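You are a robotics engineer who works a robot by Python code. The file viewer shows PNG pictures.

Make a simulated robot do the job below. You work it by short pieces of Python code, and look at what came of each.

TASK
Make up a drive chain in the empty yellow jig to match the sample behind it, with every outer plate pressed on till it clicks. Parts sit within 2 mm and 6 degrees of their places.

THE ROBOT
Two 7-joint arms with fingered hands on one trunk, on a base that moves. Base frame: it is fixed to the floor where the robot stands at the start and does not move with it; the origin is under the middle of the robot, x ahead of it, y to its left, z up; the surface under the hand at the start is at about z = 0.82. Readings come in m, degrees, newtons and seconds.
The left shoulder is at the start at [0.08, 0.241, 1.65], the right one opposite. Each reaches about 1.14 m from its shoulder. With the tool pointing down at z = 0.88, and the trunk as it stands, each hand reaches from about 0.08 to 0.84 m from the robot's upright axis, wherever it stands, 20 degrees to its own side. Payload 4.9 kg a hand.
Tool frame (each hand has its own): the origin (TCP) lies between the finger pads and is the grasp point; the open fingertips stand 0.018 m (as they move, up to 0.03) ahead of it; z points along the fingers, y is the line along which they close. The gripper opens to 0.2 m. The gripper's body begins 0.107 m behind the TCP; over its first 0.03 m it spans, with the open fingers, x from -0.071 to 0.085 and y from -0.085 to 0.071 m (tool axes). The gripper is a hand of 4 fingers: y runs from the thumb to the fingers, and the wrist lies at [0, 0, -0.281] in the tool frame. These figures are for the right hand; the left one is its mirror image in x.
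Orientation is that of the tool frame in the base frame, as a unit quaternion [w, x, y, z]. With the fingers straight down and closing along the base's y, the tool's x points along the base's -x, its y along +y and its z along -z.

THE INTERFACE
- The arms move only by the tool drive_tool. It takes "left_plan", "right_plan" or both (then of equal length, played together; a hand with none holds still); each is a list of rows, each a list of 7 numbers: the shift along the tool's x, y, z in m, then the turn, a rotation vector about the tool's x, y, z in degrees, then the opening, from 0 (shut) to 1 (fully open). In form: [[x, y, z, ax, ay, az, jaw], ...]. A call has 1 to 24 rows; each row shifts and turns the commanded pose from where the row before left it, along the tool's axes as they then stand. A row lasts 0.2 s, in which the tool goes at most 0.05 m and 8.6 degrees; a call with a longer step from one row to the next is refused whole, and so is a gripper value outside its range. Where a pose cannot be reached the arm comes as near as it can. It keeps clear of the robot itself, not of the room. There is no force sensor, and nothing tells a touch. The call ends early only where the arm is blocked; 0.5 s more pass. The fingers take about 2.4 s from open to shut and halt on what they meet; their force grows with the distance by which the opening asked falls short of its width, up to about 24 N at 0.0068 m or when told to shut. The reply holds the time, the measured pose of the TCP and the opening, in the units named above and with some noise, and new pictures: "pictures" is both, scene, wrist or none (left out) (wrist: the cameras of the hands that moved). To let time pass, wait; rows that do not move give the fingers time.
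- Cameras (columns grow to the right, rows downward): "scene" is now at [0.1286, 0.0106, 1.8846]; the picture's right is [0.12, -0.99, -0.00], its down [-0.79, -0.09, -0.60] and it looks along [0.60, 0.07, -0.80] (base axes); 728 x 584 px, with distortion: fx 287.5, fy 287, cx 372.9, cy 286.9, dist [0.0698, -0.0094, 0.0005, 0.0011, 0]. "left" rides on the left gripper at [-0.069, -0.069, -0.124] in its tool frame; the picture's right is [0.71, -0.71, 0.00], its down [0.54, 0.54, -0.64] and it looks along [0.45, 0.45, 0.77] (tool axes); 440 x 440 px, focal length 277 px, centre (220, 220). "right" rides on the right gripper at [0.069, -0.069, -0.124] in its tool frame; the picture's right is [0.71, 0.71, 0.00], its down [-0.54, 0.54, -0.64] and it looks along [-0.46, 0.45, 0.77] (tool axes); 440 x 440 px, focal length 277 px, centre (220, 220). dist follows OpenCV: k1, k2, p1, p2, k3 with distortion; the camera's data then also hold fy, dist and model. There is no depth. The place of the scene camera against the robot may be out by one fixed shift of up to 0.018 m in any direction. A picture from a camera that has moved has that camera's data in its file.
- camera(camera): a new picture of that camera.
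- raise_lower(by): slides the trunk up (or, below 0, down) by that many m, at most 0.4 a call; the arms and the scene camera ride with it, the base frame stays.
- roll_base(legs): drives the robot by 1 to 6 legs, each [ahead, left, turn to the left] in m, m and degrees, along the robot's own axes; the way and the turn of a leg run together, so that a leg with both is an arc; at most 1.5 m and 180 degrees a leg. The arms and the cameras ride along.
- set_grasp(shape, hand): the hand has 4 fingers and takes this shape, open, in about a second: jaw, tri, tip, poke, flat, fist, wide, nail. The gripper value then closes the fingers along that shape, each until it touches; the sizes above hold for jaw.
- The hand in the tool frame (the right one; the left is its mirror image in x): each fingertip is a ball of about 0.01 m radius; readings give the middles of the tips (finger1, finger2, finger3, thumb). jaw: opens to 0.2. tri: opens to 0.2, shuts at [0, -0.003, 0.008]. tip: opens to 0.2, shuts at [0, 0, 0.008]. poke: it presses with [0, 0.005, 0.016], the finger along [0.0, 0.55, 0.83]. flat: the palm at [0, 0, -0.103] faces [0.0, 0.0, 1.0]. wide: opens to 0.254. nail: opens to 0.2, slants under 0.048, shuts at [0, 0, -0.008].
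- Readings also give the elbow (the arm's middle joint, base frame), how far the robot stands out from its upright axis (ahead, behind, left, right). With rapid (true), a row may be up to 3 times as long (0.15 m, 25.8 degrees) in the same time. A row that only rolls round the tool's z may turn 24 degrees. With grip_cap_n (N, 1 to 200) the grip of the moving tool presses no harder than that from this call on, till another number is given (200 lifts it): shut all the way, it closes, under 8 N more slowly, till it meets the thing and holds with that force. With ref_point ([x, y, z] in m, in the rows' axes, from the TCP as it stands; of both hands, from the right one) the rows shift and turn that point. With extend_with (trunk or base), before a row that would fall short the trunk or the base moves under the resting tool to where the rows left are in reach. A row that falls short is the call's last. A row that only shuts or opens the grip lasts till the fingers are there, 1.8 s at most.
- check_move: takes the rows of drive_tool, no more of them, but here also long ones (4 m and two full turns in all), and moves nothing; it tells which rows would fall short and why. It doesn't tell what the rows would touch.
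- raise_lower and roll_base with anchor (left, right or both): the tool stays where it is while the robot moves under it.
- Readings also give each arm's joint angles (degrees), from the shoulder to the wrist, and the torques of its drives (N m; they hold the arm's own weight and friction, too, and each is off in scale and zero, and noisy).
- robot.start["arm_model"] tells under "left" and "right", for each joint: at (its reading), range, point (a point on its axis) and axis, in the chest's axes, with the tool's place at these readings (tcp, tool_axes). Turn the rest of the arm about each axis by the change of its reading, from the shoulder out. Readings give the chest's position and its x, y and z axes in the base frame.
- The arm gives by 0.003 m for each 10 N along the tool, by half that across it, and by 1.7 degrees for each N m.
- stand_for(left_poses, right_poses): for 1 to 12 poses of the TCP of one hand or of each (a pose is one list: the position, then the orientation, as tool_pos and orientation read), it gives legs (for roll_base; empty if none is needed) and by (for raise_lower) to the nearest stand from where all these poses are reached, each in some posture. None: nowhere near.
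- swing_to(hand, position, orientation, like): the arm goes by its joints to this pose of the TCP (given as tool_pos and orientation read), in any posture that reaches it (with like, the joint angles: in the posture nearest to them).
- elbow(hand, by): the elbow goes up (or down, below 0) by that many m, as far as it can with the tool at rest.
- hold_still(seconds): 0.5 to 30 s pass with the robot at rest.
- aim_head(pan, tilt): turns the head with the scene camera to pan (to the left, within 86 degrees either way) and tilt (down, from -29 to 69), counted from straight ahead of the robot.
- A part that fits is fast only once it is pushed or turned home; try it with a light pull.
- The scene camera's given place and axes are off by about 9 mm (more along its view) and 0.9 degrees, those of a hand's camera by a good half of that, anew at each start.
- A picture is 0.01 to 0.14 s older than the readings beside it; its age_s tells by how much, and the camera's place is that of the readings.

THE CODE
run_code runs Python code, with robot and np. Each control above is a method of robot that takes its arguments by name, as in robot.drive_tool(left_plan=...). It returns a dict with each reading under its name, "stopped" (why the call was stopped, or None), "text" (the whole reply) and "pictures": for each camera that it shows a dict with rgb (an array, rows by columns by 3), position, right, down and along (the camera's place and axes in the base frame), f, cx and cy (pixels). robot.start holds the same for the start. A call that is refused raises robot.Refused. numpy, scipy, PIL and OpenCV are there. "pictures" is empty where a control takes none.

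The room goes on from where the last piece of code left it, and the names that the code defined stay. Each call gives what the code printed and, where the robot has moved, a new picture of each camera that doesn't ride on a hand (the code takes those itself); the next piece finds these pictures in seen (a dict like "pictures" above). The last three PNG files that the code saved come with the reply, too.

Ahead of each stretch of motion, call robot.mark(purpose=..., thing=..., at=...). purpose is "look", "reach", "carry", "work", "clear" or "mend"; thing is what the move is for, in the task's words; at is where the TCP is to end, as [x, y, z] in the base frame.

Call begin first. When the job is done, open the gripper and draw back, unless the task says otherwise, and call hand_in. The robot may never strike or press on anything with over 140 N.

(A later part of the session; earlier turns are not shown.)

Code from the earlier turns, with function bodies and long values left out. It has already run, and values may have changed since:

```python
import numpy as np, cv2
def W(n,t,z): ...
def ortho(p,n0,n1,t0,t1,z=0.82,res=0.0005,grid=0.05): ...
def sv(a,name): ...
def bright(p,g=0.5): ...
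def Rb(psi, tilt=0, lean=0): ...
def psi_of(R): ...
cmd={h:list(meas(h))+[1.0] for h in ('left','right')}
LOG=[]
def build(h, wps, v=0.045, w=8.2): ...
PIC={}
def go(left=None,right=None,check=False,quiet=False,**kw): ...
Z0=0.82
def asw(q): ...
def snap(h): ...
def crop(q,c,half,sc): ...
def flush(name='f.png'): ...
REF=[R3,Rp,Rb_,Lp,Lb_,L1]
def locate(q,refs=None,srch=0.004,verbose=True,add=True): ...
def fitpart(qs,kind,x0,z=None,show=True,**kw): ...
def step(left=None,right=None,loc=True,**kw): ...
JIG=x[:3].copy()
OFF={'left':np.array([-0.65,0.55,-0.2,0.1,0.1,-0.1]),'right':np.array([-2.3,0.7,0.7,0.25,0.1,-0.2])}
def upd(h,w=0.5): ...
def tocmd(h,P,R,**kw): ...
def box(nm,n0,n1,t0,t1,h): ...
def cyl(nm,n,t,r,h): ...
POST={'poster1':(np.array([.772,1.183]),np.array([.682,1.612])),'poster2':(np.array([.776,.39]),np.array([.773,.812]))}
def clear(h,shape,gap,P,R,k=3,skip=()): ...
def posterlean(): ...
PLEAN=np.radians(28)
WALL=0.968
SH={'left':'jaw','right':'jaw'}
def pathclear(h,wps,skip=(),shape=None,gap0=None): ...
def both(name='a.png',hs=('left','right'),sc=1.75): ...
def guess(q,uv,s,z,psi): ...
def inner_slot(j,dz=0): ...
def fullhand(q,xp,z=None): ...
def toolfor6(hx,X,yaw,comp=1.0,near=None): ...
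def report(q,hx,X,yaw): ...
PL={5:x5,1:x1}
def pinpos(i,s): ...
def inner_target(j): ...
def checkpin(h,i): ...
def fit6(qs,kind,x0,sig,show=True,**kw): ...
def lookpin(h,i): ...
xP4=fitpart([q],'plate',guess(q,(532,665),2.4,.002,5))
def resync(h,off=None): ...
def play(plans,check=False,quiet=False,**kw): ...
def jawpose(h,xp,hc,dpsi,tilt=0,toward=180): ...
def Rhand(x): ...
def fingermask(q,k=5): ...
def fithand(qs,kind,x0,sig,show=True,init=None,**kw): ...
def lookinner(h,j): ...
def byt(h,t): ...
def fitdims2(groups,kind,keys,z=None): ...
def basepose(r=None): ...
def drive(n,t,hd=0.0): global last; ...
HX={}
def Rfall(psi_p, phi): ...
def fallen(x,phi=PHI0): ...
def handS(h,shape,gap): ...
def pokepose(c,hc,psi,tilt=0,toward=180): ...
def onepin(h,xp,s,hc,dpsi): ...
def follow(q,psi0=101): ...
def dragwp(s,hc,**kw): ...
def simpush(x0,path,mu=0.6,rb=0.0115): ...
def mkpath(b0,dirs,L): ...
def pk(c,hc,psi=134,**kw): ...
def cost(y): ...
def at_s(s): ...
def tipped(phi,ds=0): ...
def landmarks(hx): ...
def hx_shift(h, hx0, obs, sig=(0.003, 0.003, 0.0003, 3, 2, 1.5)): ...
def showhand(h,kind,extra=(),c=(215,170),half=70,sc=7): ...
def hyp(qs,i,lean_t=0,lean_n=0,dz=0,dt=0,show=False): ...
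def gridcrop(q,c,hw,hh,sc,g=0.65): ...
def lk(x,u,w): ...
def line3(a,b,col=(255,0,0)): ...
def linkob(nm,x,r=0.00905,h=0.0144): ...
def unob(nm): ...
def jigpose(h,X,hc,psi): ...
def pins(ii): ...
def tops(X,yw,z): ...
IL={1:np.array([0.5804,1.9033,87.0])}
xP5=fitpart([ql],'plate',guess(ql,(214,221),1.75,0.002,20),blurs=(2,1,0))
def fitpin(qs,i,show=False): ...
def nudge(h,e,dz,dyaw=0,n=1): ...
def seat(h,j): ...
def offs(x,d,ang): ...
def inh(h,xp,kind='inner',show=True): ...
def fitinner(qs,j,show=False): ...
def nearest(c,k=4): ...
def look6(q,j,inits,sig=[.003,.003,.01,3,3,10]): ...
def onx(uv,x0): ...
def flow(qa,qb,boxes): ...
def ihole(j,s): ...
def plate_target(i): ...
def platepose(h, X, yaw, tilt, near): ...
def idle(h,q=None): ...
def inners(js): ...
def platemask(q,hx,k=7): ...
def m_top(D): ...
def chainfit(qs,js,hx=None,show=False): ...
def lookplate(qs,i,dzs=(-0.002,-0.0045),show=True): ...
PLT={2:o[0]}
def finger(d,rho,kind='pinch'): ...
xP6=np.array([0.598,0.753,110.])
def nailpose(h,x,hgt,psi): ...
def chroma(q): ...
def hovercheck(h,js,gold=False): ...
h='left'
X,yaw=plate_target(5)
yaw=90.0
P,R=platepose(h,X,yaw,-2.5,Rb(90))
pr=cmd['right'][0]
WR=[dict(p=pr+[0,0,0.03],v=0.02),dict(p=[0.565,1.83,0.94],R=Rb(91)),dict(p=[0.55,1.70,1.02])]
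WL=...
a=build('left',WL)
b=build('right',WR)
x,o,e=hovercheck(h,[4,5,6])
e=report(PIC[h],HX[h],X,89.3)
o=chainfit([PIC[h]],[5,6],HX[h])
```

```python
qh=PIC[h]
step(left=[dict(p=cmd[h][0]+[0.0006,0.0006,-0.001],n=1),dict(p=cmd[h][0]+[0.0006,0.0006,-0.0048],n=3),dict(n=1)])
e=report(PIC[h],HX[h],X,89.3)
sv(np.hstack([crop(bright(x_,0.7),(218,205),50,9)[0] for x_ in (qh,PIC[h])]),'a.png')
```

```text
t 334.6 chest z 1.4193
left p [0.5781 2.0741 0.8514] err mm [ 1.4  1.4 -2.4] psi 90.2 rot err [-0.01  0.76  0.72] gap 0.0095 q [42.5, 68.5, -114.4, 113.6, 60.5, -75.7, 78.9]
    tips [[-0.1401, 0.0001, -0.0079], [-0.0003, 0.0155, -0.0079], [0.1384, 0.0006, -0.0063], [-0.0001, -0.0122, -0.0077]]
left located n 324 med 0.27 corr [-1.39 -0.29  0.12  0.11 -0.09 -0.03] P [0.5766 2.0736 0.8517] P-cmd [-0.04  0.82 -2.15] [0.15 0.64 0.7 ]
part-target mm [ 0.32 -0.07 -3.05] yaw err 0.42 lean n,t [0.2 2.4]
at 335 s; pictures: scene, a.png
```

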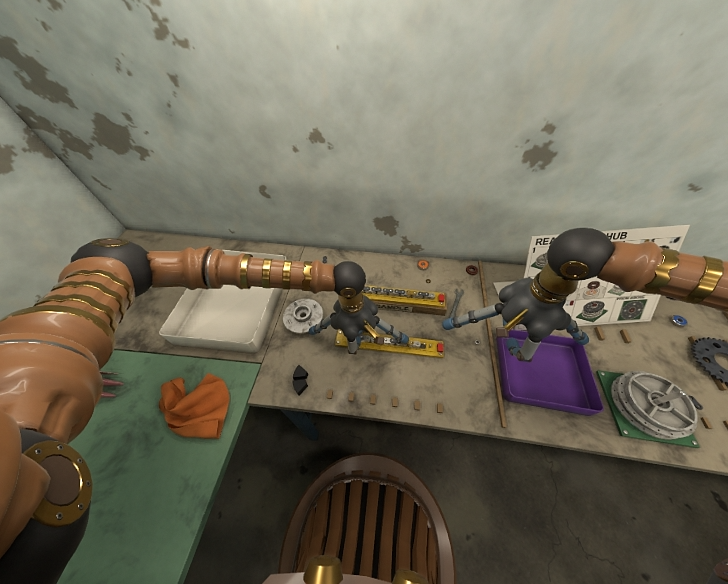

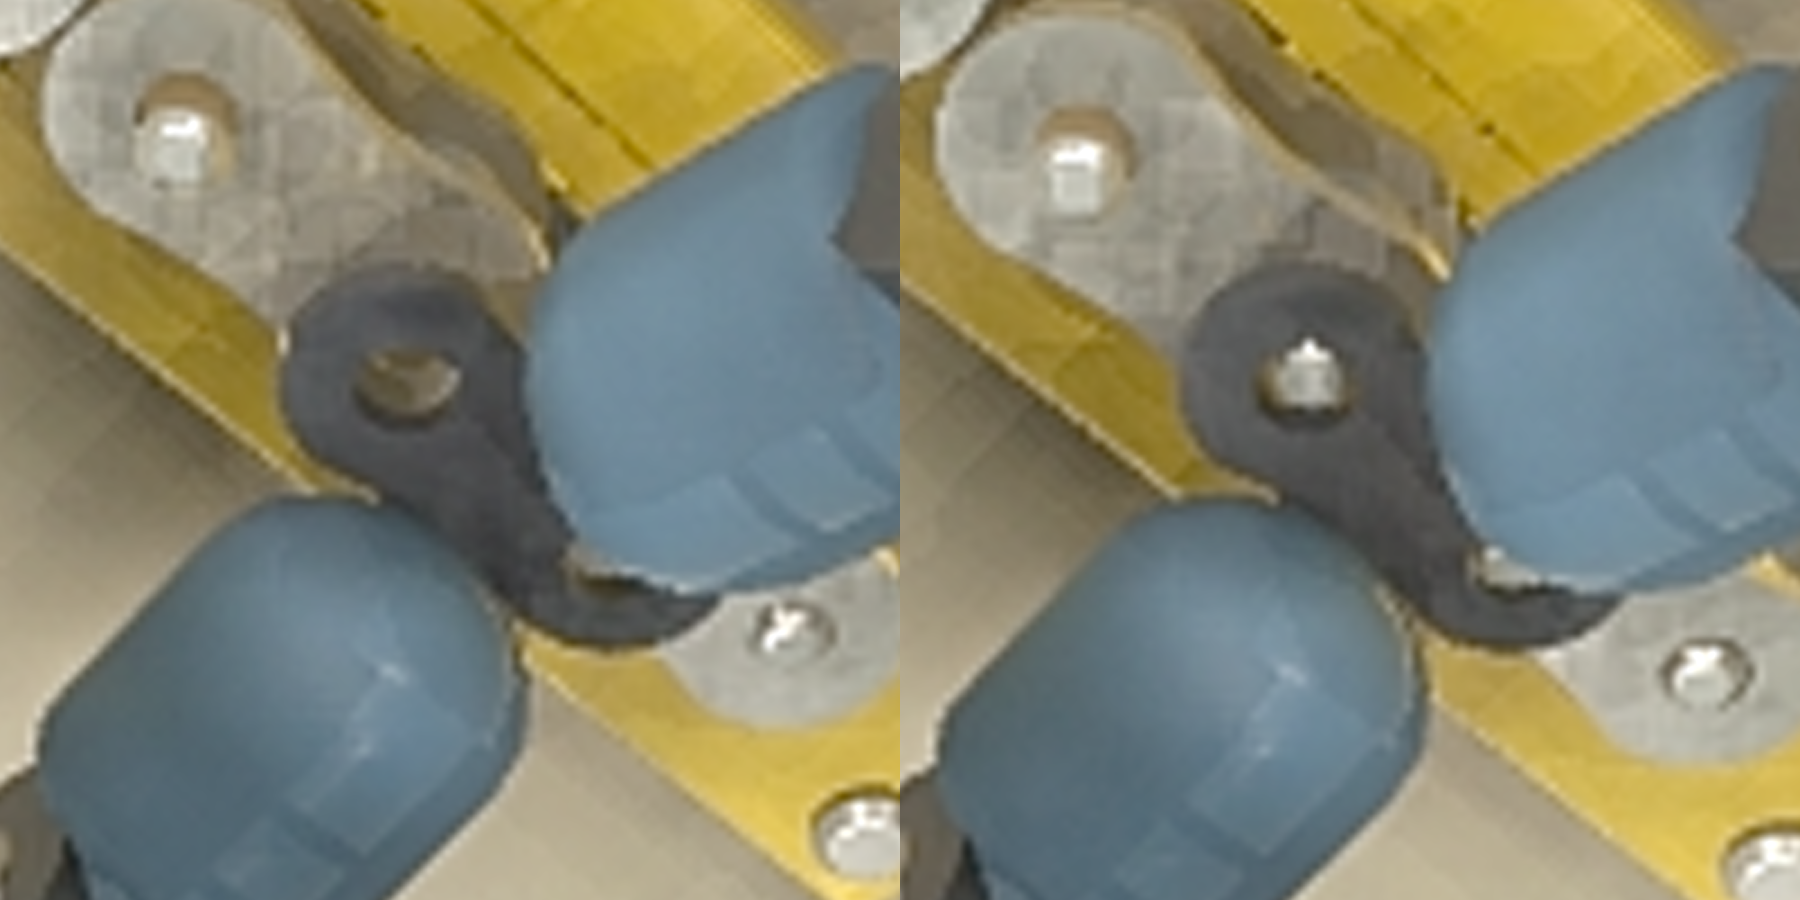

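```python
robot.mark(purpose='clear',thing='outer plate',at=list(W(0.58,2.08,0.9)))
step(left=[dict(g=0.13,n=1),dict(n=1)])
o=lookplate([PIC[h]],5,dzs=(-0.004,)); PLT[5]=o[0]
sv(crop(bright(PIC[h],0.7),(215,200),65,8)[0],'a.png')
print(nearest(xP4,6))
```

```text
t 336.1 chest z 1.4193
left p [0.5781 2.0741 0.8516] err mm [ 1.4  1.4 -2.2] psi 90.2 rot err [-0.01  0.76  0.72] gap 0.0257 q [42.5, 68.5, -114.4, 113.7, 60.5, -75.7, 78.9]
    tips [[-0.1448, -0.0004, -0.0123], [-0.0002, 0.023, -0.0079], [0.1438, -0.0005, -0.0113], [-0.0005, -0.0218, -0.0082]]
left located n 402 med 0.24 corr [-1.39 -0.26 -0.01  0.12 -0.14 -0.03] P [0.5766 2.0736 0.8517] P-cmd [-0.03  0.84 -2.13] [0.15 0.58 0.7 ]
hole distance 19.13
plate [0.5785 2.0748 0.8467] yaw, lean n,t [90.2 -1.3  0. ] sd [0.15 0.14 0.28 0.32 0.73 0.45] rms 11.3
  vs target [-0.08  0.17 -4.  ] underside over inner top 1.70
[(0.237, 24, 'left'), (0.238, 26, 'left'), (0.266, 175, 'left'), (0.267, 173, 'left'), (0.267, 176, 'left'), (0.271, 22, 'left')]
at 336 s; pictures: scene, a.png
```

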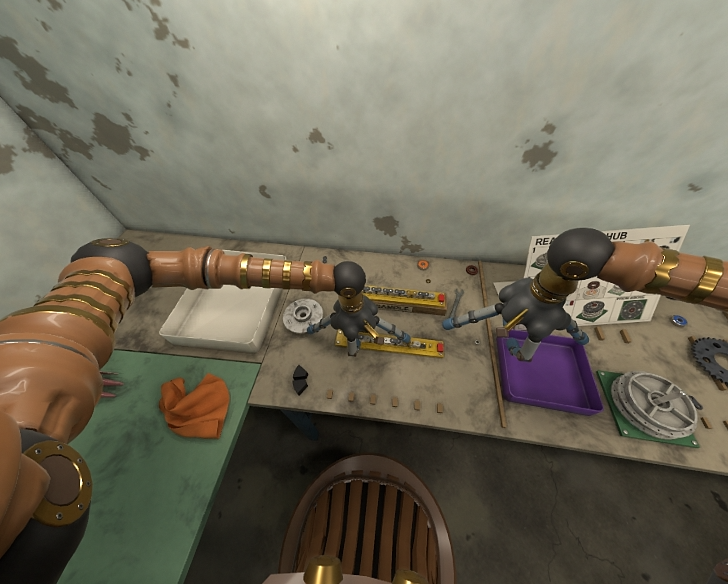

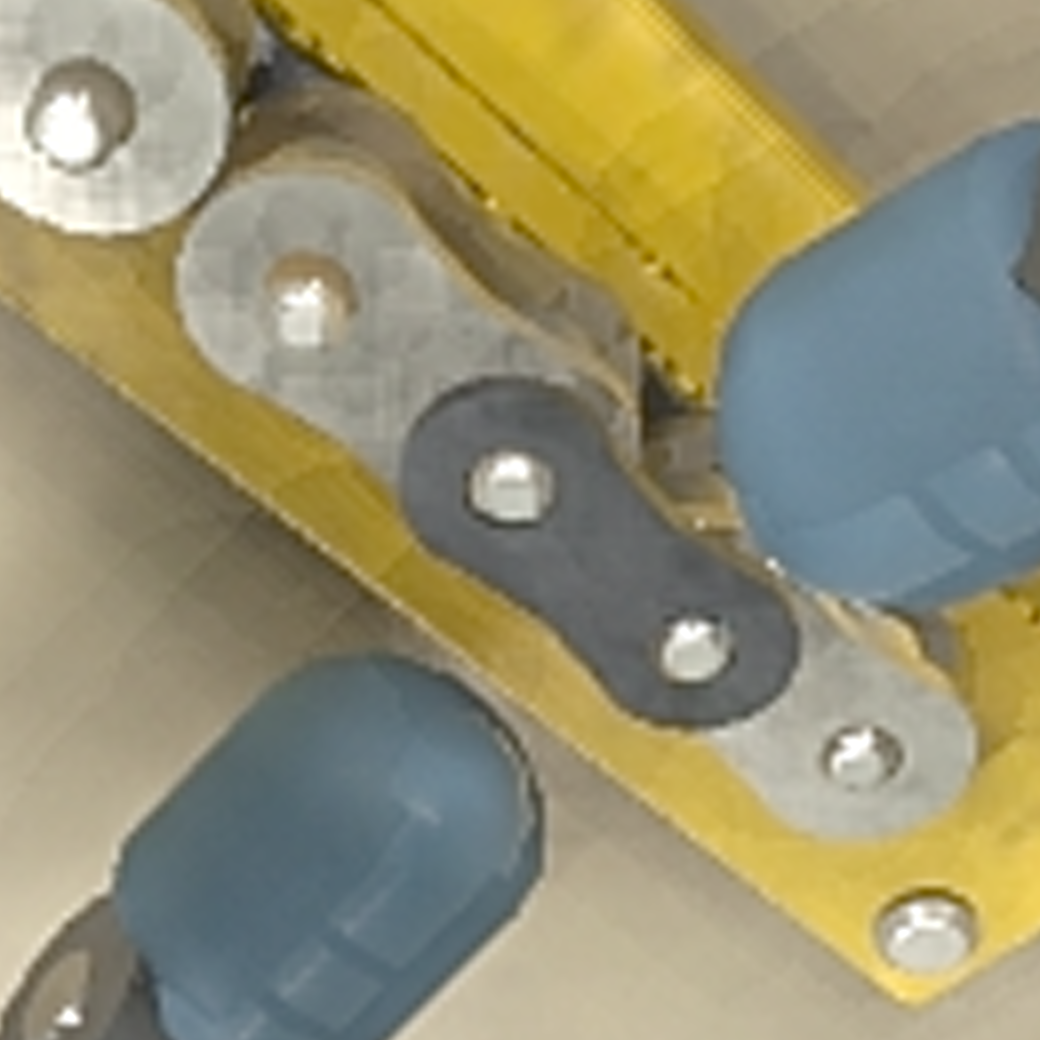

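```python
o=[]
for i,q in enumerate(LOG):
    t=q['tips']; r=np.hypot(t[:,0],t[:,1])
    if r.max()<0.0195: o.append((i,q['h'],(r*1e3).round(1),(t[:,2]*1e3).round(1)))
for x_ in sorted(o,key=lambda a:a[2].mean())[:12]: print(x_)
print(WALL)
pl=cmd['left'][0]
for psi in (45,135,225):
    go(left=[dict(p=pl+[0,0,0.08]),dict(p=np.r_[xP4[:2],Z0+0.1],R=Rb(psi)),dict(p=np.r_[xP4[:2],Z0+0.02])],check=True)
    print(psi,clear('left','jaw',0.02,np.r_[xP4[:2],Z0+0.021],Rb(psi)))
sv(ortho(asw(bright(REF[22],0.7)),0.76,0.99,2.10,2.40,z=Z0,res=0.0003,grid=0.025),'a.png')
sv(ortho(asw(bright(REF[173],0.7)),0.76,0.99,2.10,2.40,z=Z0,res=0.0003,grid=0.025),'b.png')
```

```text
(148, 'left', array([ 9.1, 10.6, 11. ,  9.3]), array([7.6, 8.5, 9.2, 8.9]))
(99, 'right', array([10. , 10.2, 10.7,  9.4]), array([8.9, 9.3, 8.4, 9.2]))
(140, 'left', array([ 9.7, 10.6, 10.7,  9.3]), array([7.2, 8.5, 9.7, 8.9]))
(91, 'right', array([10. , 10.2, 10.7,  9.5]), array([8.9, 9.3, 8.4, 9.6]))
(92, 'right', array([10. , 10.2, 10.7,  9.5]), array([8.9, 9.3, 8.4, 9.6]))
(94, 'right', array([10. , 10.2, 10.7,  9.5]), array([8.9, 9.3, 8.4, 9.6]))
(97, 'right', array([10. , 10.2, 10.7, 10.1]), array([8.9, 9.3, 8.4, 8.2]))
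(98, 'right', array([10. , 10.2, 10.7, 10.1]), array([8.9, 9.3, 8.4, 8.2]))
(142, 'left', array([ 9.7, 10.6, 11.4,  9.3]), array([7.2, 8.5, 8.1, 8.9]))
(143, 'left', array([10.3, 10.6, 11. ,  9.3]), array([7.9, 8.5, 9.2, 8.9]))
(145, 'left', array([10.3, 10.6, 11. ,  9.3]), array([7.9, 8.5, 9.2, 8.9]))
(146, 'left', array([10.3, 10.6, 11. ,  9.3]), array([7.9, 8.5, 9.2, 8.9]))
0.968
every row is in reach
left fingertips at the last pose, as now bent (base frame): [[1.985, 1.162, 0.848], [2.131, 1.155, 0.842], [2.272, 1.193, 0.844], [2.127, 1.199, 0.842]]
45 [(-2.0, 'wall'), (6.3, 'damp1'), (54.9, 'wtray'), ('low', 1.8)]
every row is in reach
left fingertips at the last pose, as now bent (base frame): [[2.145, 1.033, 0.846], [2.152, 1.18, 0.842], [2.114, 1.321, 0.846], [2.107, 1.175, 0.842]]
135 [(-2.0, 'wall'), (6.3, 'damp1'), (54.9, 'wtray'), ('low', 1.8)]
every row is in reach
left fingertips at the last pose, as now bent (base frame): [[2.273, 1.193, 0.846], [2.127, 1.2, 0.842], [1.986, 1.162, 0.846], [2.131, 1.155, 0.841]]
225 [(-46.6, 'wall'), (6.3, 'damp1'), (54.9, 'wtray'), ('low', 1.8)]
at 336 s; pictures: scene, a.png, b.png
```

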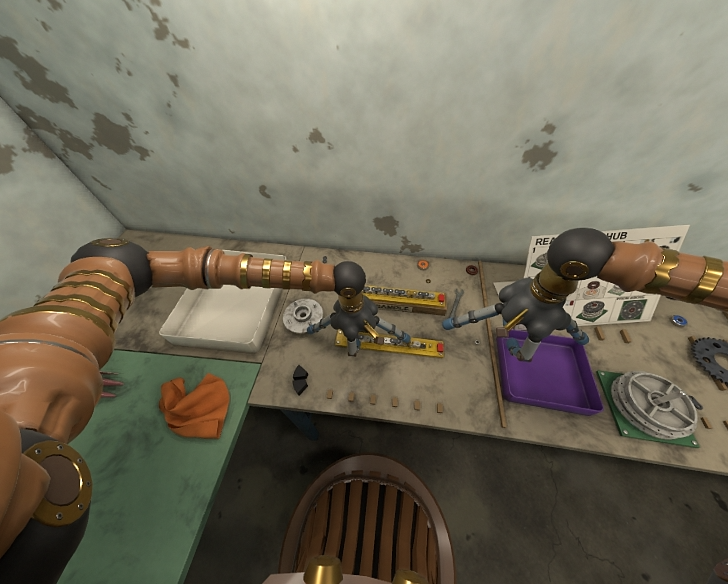

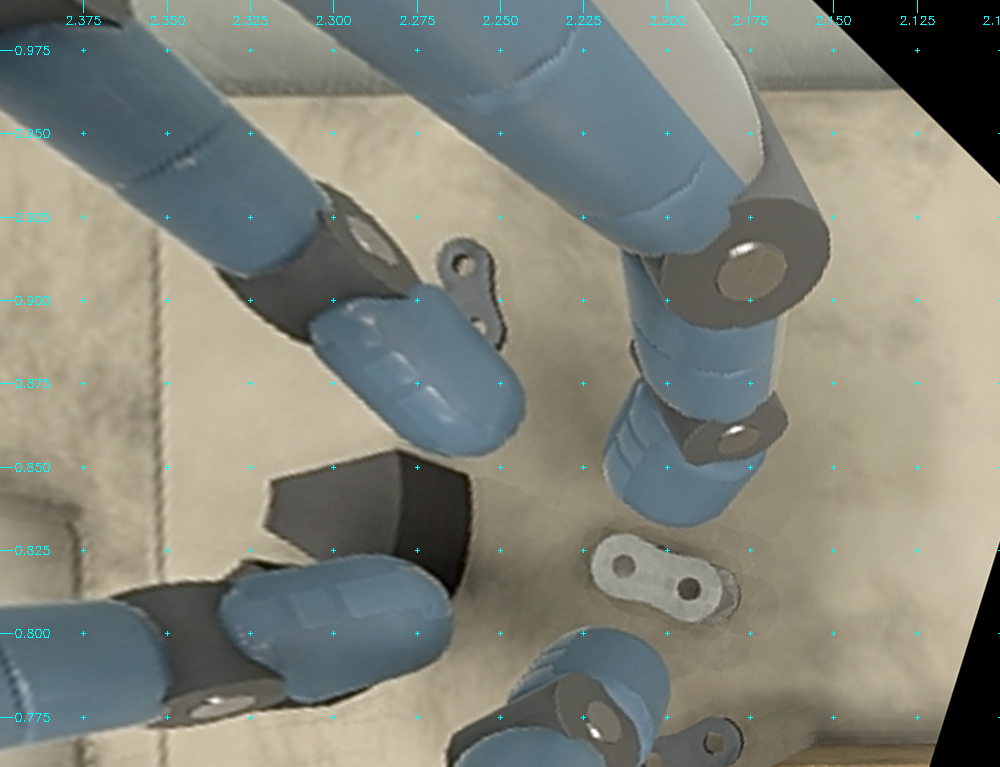

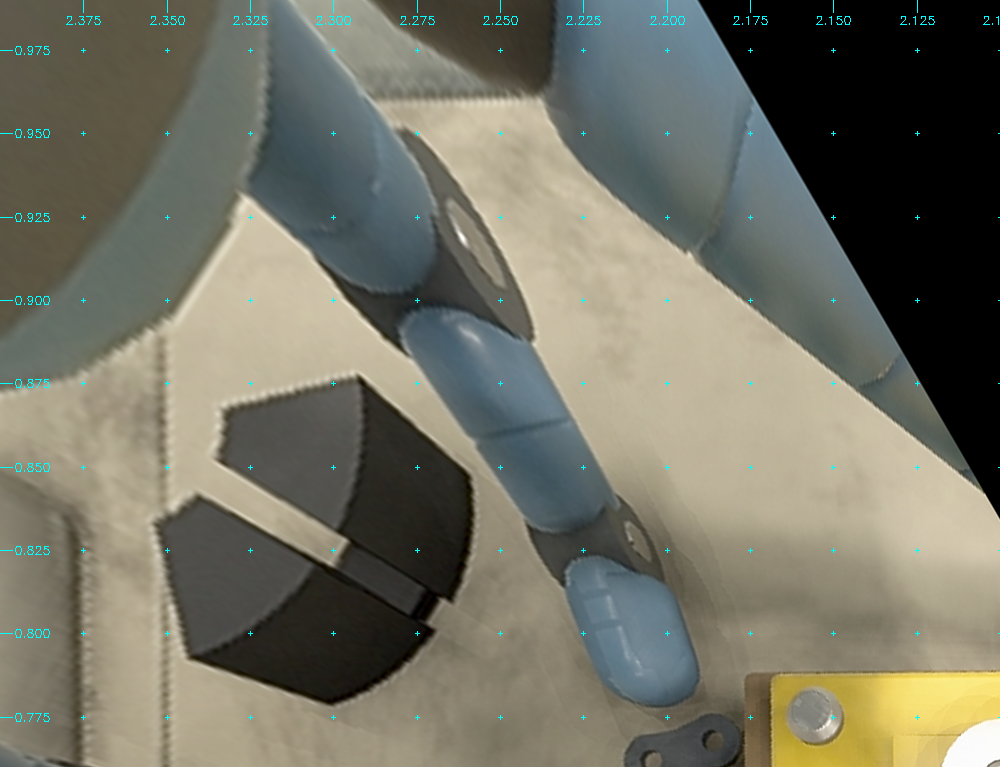

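```python
sv(ortho(asw(bright(REF[74],0.7)),0.40,0.80,0.58,0.98,z=Z0,res=0.0004,grid=0.025),'a.png')
sv(ortho(asw(bright(REF[117],0.7)),0.38,0.68,0.93,1.33,z=Z0,res=0.0004,grid=0.025),'b.png')
sv(ortho(asw(bright(REF[70],0.7)),0.38,0.68,0.75,1.15,z=Z0,res=0.0004,grid=0.025),'c.png')
print(POST,PLEAN)
```

```text
{'poster1': (array([0.772, 1.183]), array([0.682, 1.612])), 'poster2': (array([0.776, 0.39 ]), array([0.773, 0.812]))} 0.4886921905584123
at 336 s; pictures: a.png, b.png, c.png
```

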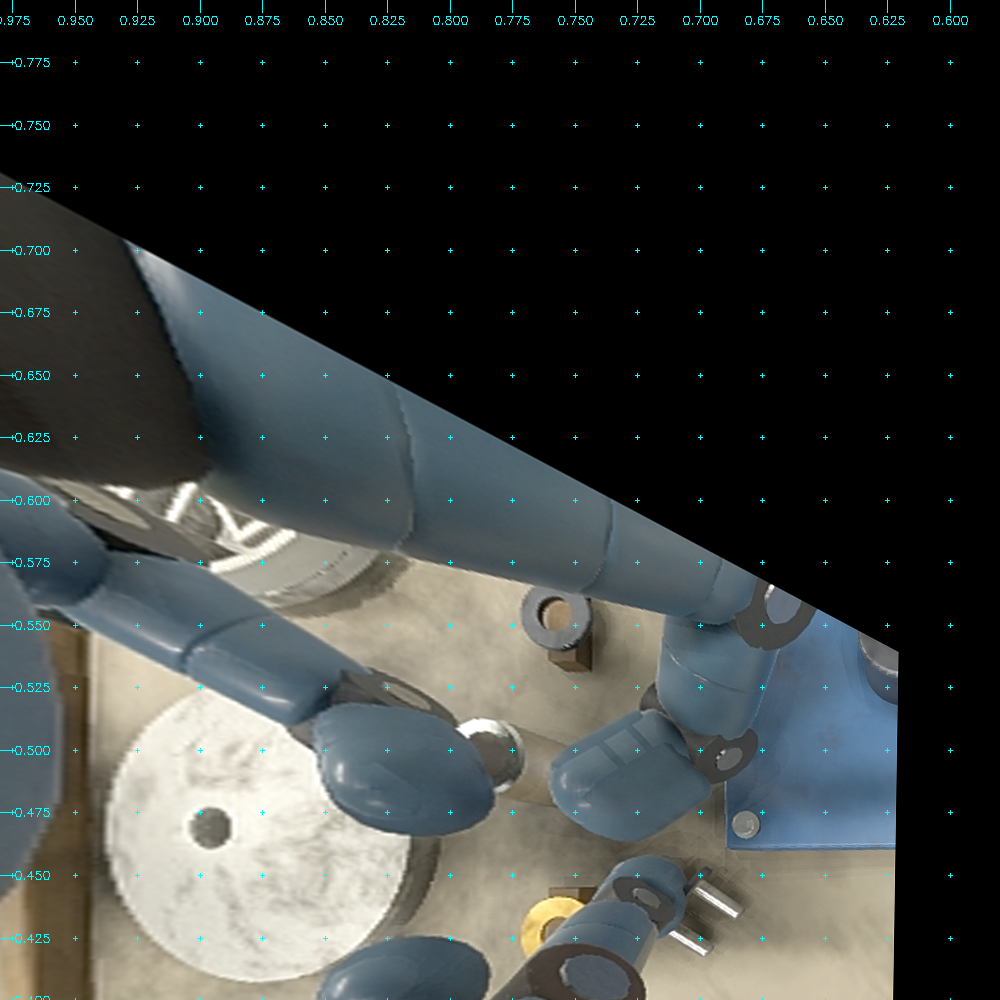

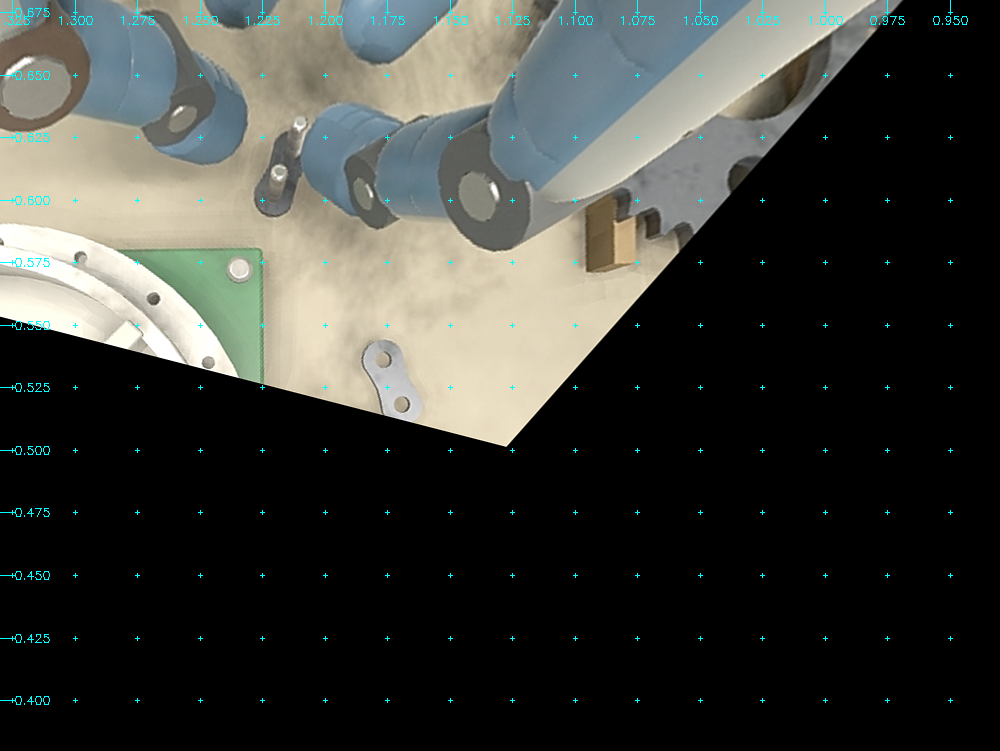

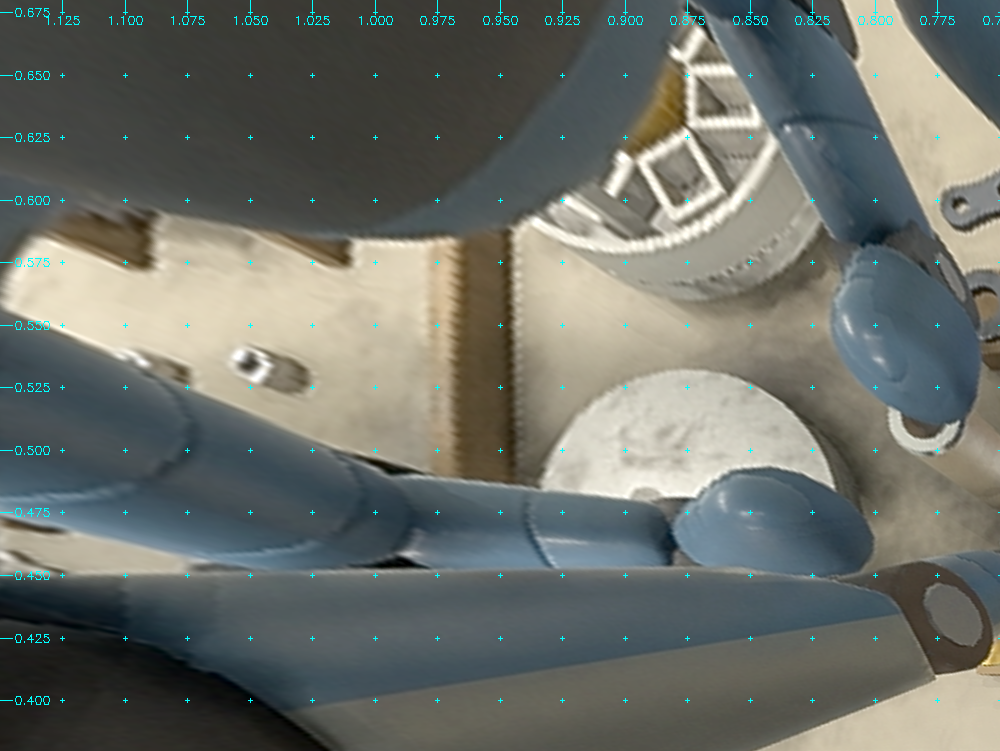

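```python
for psi in (67.9,): print('P5',clear('left','jaw',0.022,np.r_[xP5[:2],Z0+0.021],Rb(psi)))
for psi in (65,): print('P6',clear('right','jaw',0.022,np.r_[xP6[:2],Z0+0.021],Rb(psi)))
pl=cmd['left'][0]
go(left=[dict(p=pl+[0,0,0.025],v=0.0125),dict(p=pl+[-0.01,0.02,0.07],R=Rb(86))],quiet=True)
robot.mark(purpose='reach',thing='outer plates',at=list(W(xP5[0],xP5[1],Z0+0.02)))
for k in ('left','right'): last=robot.set_grasp(shape='jaw',hand=k); SH[k]='jaw'; cmd[k][2]=1.0
dt=1.979-0.97
WL=[dict(p=[0.53,xP5[1]+dt,1.02],R=Rb(68),g=0.12)]; WR=[dict(p=[0.595,xP6[1]+dt,1.02],R=Rb(65),g=0.12,n=4)]
go(WL,WR)
drive(0.055,0.97)
for k in ('left','right'): locate(snap(k),srch=0.008)
both('b.png',sc=2.1)
```

```text
P5 [(7.7, 'st1.18'), (12.5, 'hub'), (19.2, 'hubbase'), ('low', 1.8)]
P6 [(-3.7, 'pulley'), (7.0, 'ring'), (9.6, 'ramp'), ('low', 1.8)]
t 341.3 chest z 1.4179
left p [0.5329 2.1855 1.0187] err mm [ 2.9  2.8 -1.3] psi 68.7 rot err [0.02 0.41 0.72] gap 0.0848 q [57.3, 85.6, -106.3, 134.1, 75.5, -81.6, 56.9]
    tips [[-0.0476, -0.0001, 0.0082], [0.0003, 0.0474, 0.0093], [0.0483, 0.0005, 0.0081], [-0.0003, -0.0579, 0.0088]]
right p [0.5929 1.7607 1.0208] err mm [-2.1 -1.3  0.8] psi 64.6 rot err [-0.18  0.14 -0.42] gap 0.0824 q [57.7, 81.9, -101.8, 126.0, 76.3, -85.5, 95.1]
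    tips [[0.0473, -0.0004, 0.0095], [0.0003, 0.0457, 0.0096], [-0.0453, 0.0006, 0.0079], [-0.0004, -0.0566, 0.0078]]
base [0.0576 0.9713 0.    ] 0.2 None t 347.6
left located n 153 med 0.26 corr [-3.08 -0.84 -0.05 -0.01  0.07 -0.02] P [0.5318 1.1741 1.0182] P-cmd [-0.58  1.67 -1.78] [-0.01  0.44  0.73]
right located n 520 med 0.20 corr [ 1.07 -0.03 -1.96  0.03 -0.02  0.15] P [0.5938 0.7502 1.0189] P-cmd [-1.77 -0.49 -1.11] [-0.22 -0.05 -0.23]
at 348 s; pictures: scene, b.png
```

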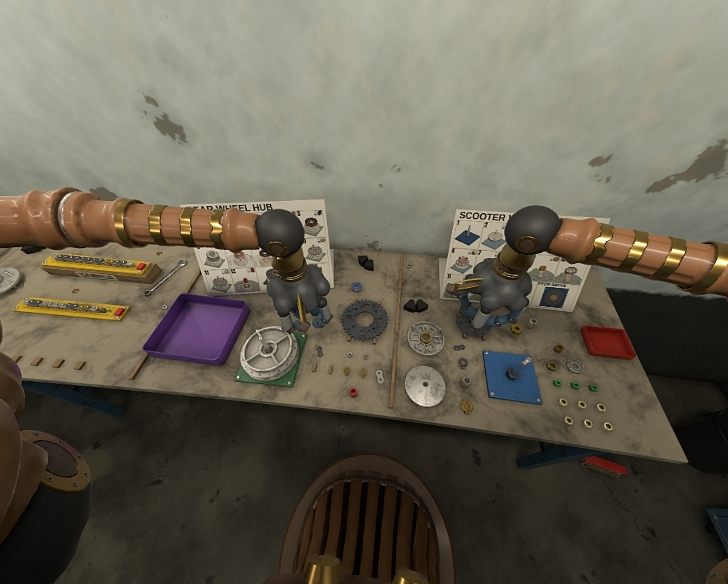

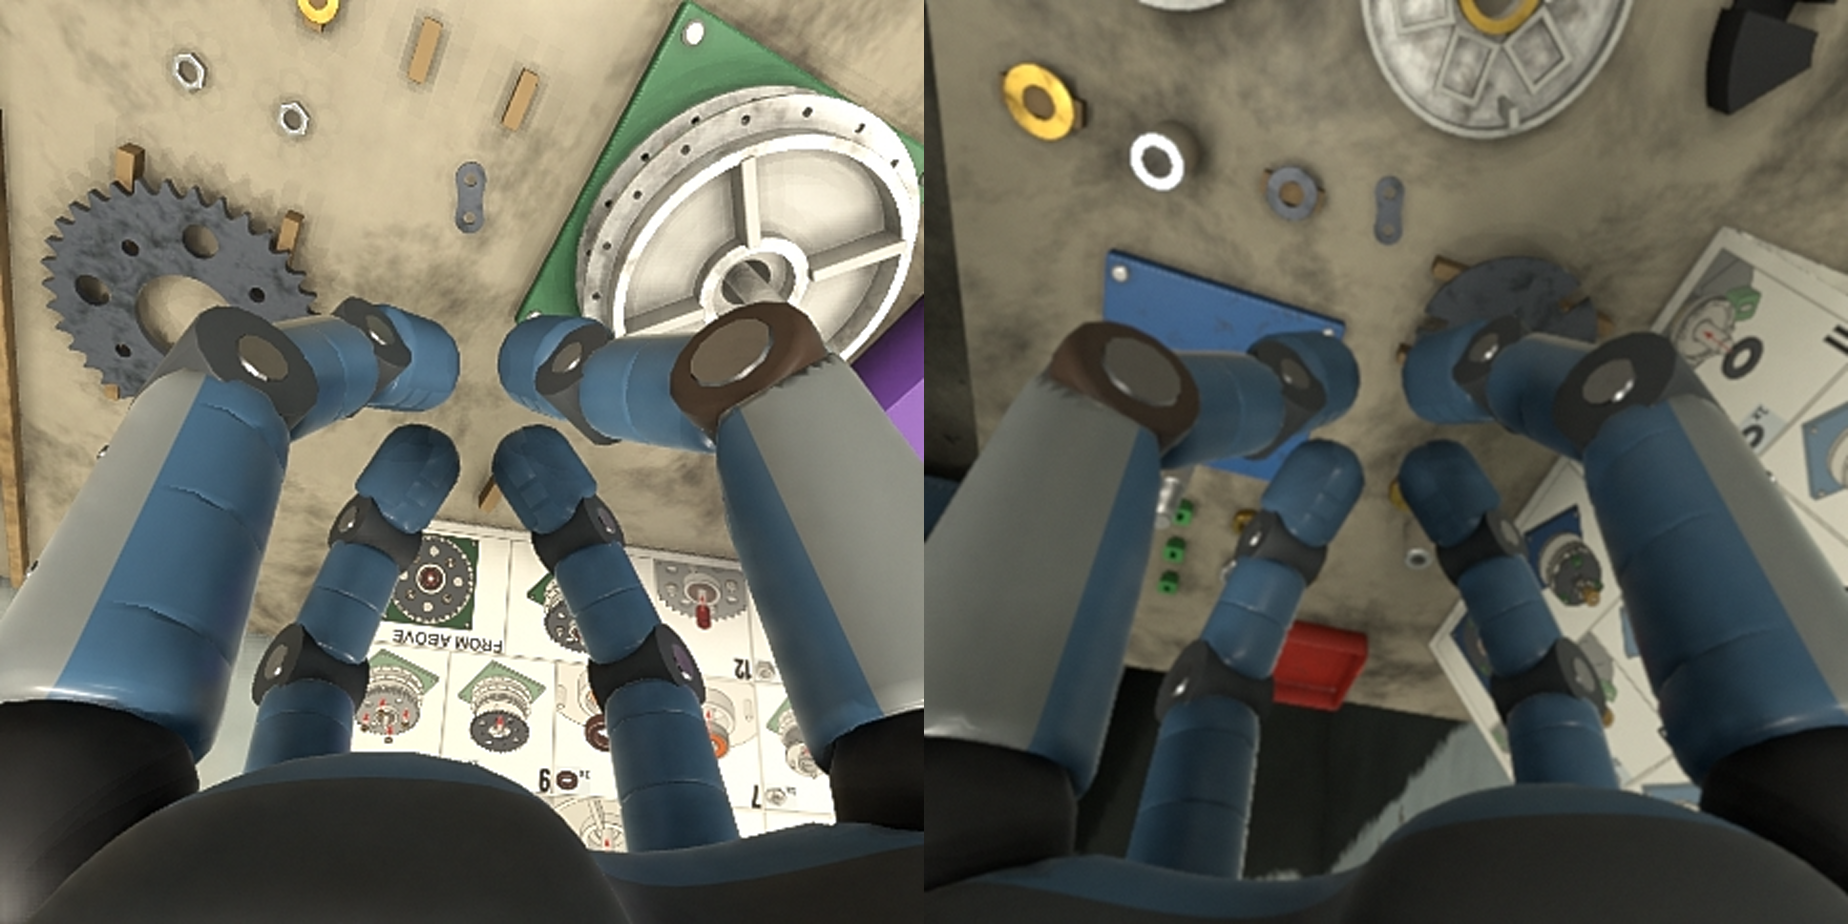

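```python
xP5=fitpart([PIC['left']],'plate',xP5,show=False)
xP6=fitpart([PIC['right']],'plate',guess(PIC['right'],(1389-924,210),2.1,0.002,110),show=True); flush()
qR0=PIC['right']; qL0=PIC['left']
sv(ortho(asw(bright(qR0,0.75)),0.48,0.76,0.66,0.92,z=Z0,res=0.0003,grid=0.025),'a.png')
S=robot.camera(camera='scene')['pictures']['scene']; sv(cv2.resize(S['rgb'][290:430,330:530],None,fx=6,fy=6,interpolation=cv2.INTER_CUBIC),'b.png')
```

```text
plate [ 0.5275  1.174  22.67  ] sd [0.06 0.06 0.36] rms 7.9
plate [  0.5974   0.7549 107.0768] sd [0.09 0.11 0.45] rms 4.0
at 348 s; pictures: f.png, a.png, b.png
```

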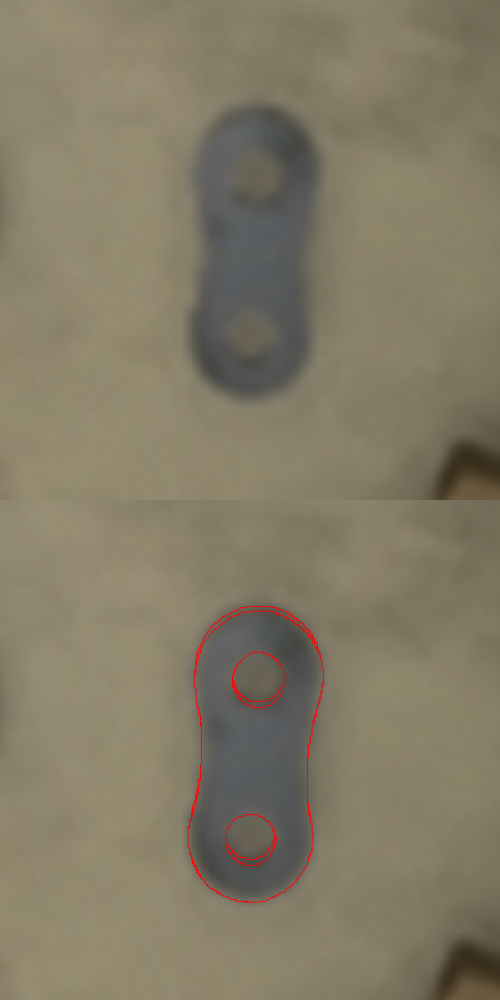

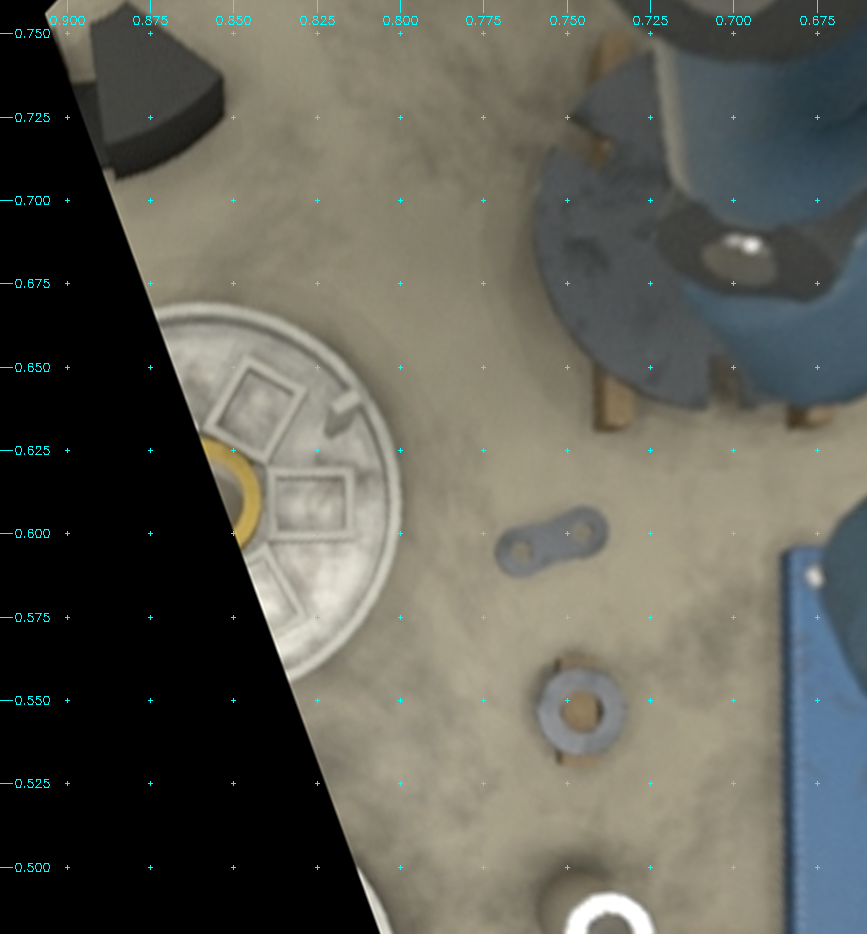

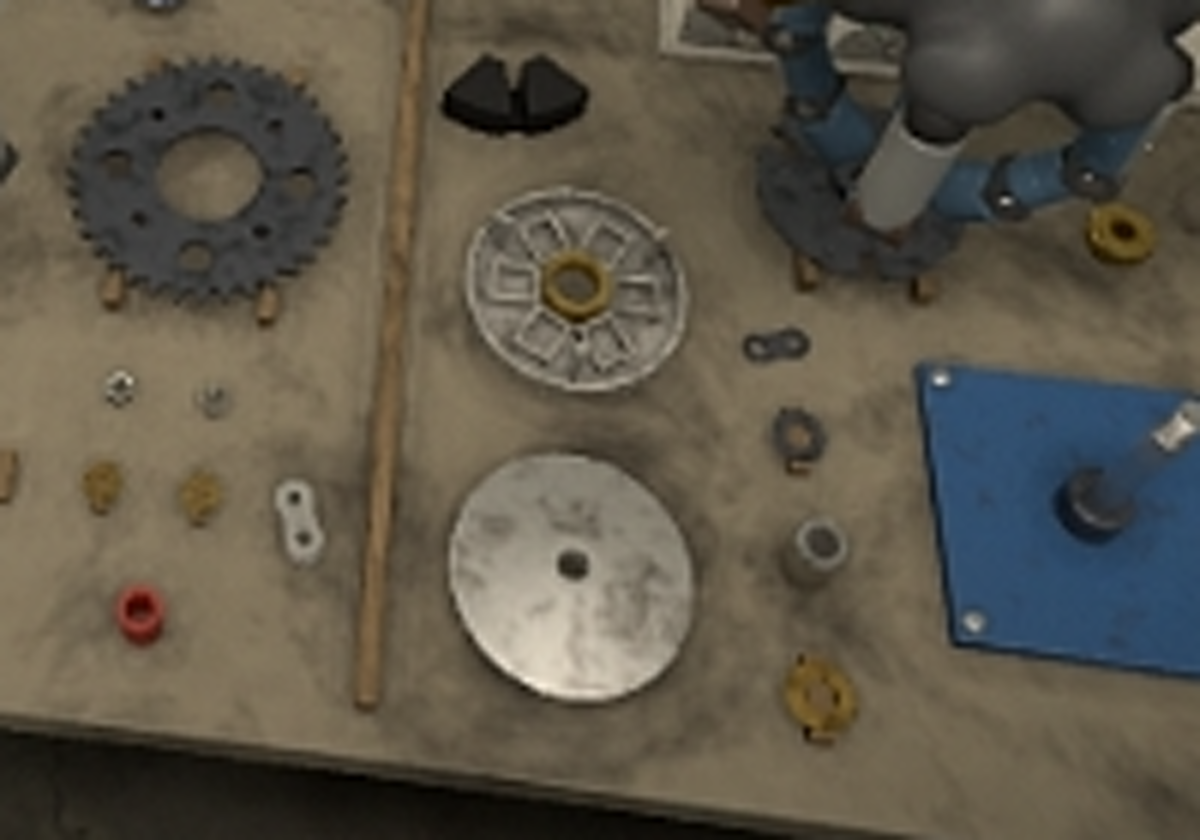

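```python
cyl('pulley',0.608,0.857,0.055,0.030); cyl('fin',0.636,0.817,0.008,0.044); cyl('ring',0.547,0.746,0.0135,0.013); box('ringst',0.53,0.564,0.741,0.755,0.010); box('rampst',0.631,0.75,0.729,0.742,0.012)
upd('left',1.0); upd('right',1.0); OFF['right'][2]=0.3
Pl,Rl=jawpose('left',xP5,0.0125,45); Pr,Rr=jawpose('right',xP6,0.0125,-45)
print(Pl,psi_of(Rl),Pr,psi_of(Rr))
print(clear('left','jaw',0.024,Pl,Rl),clear('right','jaw',0.022,Pr,Rr))
WL=[tocmd('left',Pl+[0,0,0.07],Rl),tocmd('left',Pl+[0,0,0.018],Rl,v=0.02),dict(n=1)]; WR=[tocmd('right',Pr+[0,0,0.07],Rr,g=0.105),tocmd('right',Pr+[0,0,0.018],Rr,v=0.02),dict(n=1)]
pathclear('left',WL); pathclear('right',WR)
step(WL,WR)
a=fitpart([PIC['left']],'plate',xP5,show=False,blurs=(0.8,0)); b=fitpart([PIC['right']],'plate',xP6,show=False,blurs=(0.8,0))
both('b.png',sc=2.1)
```

```text
[0.5257 1.1732 0.839 ] 67.6699979658249 [0.5973 0.7553 0.839 ] 62.076763654493334
[(5.0, 'st1.18'), (11.4, 'hub'), (18.6, 'hubbase'), ('low', 1.3)] [(2.3, 'rampst'), (5.7, 'pulley'), (6.9, 'ringst'), ('low', 1.3)]
left path clearance (15.6, 'st1.18', 'row', 5, 'of', 7) low 19.1
right path clearance (13.2, 'rampst', 'row', 5, 'of', 7) low 19.2
t 349.8 chest z 1.4179
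left p [0.5263 1.1724 0.8571] err mm [ 0.1  0.9 -1.7] psi 68.0 rot err [0.24 0.4  1.06] gap 0.0244 q [55.9, 74.6, -122.7, 124.2, 57.4, -73.8, 55.3]
    tips [[-0.0209, -0.0002, 0.0082], [0.0006, 0.0205, 0.0079], [0.0214, -0.0001, 0.0079], [0.0003, -0.0205, 0.0079]]
right p [0.5969 0.7526 0.8578] err mm [-2.2 -3.1  1.1] psi 62.0 rot err [ 0.03 -0.1  -0.31] gap 0.0219 q [56.4, 71.2, -115.6, 115.0, 61.3, -76.1, 94.6]
    tips [[0.0201, -0.0001, 0.0077], [-0.0002, 0.0194, 0.0076], [-0.0194, -0.0002, 0.0079], [-0.0003, -0.0209, 0.009]]
left located n 34 med 0.15 corr [-1.62 -1.21 -0.8   0.02 -0.02  0.01] P [0.5253 1.1714 0.8566] P-cmd [-0.93 -0.15 -2.16] [0.22 0.27 0.98]
right located n 88 med 0.31 corr [ 0.14  0.36 -1.61  0.02 -0.1   0.08] P [0.597  0.7538 0.8559] P-cmd [-2.14 -1.95 -0.82] [ 0.04 -0.23 -0.28]
plate [ 0.5277  1.174  22.8712] sd [0.04 0.05 0.28] rms 7.3
plate [  0.5971   0.7548 108.5396] sd [0.1  0.08 0.51] rms 3.7
at 350 s; pictures: scene, b.png
```

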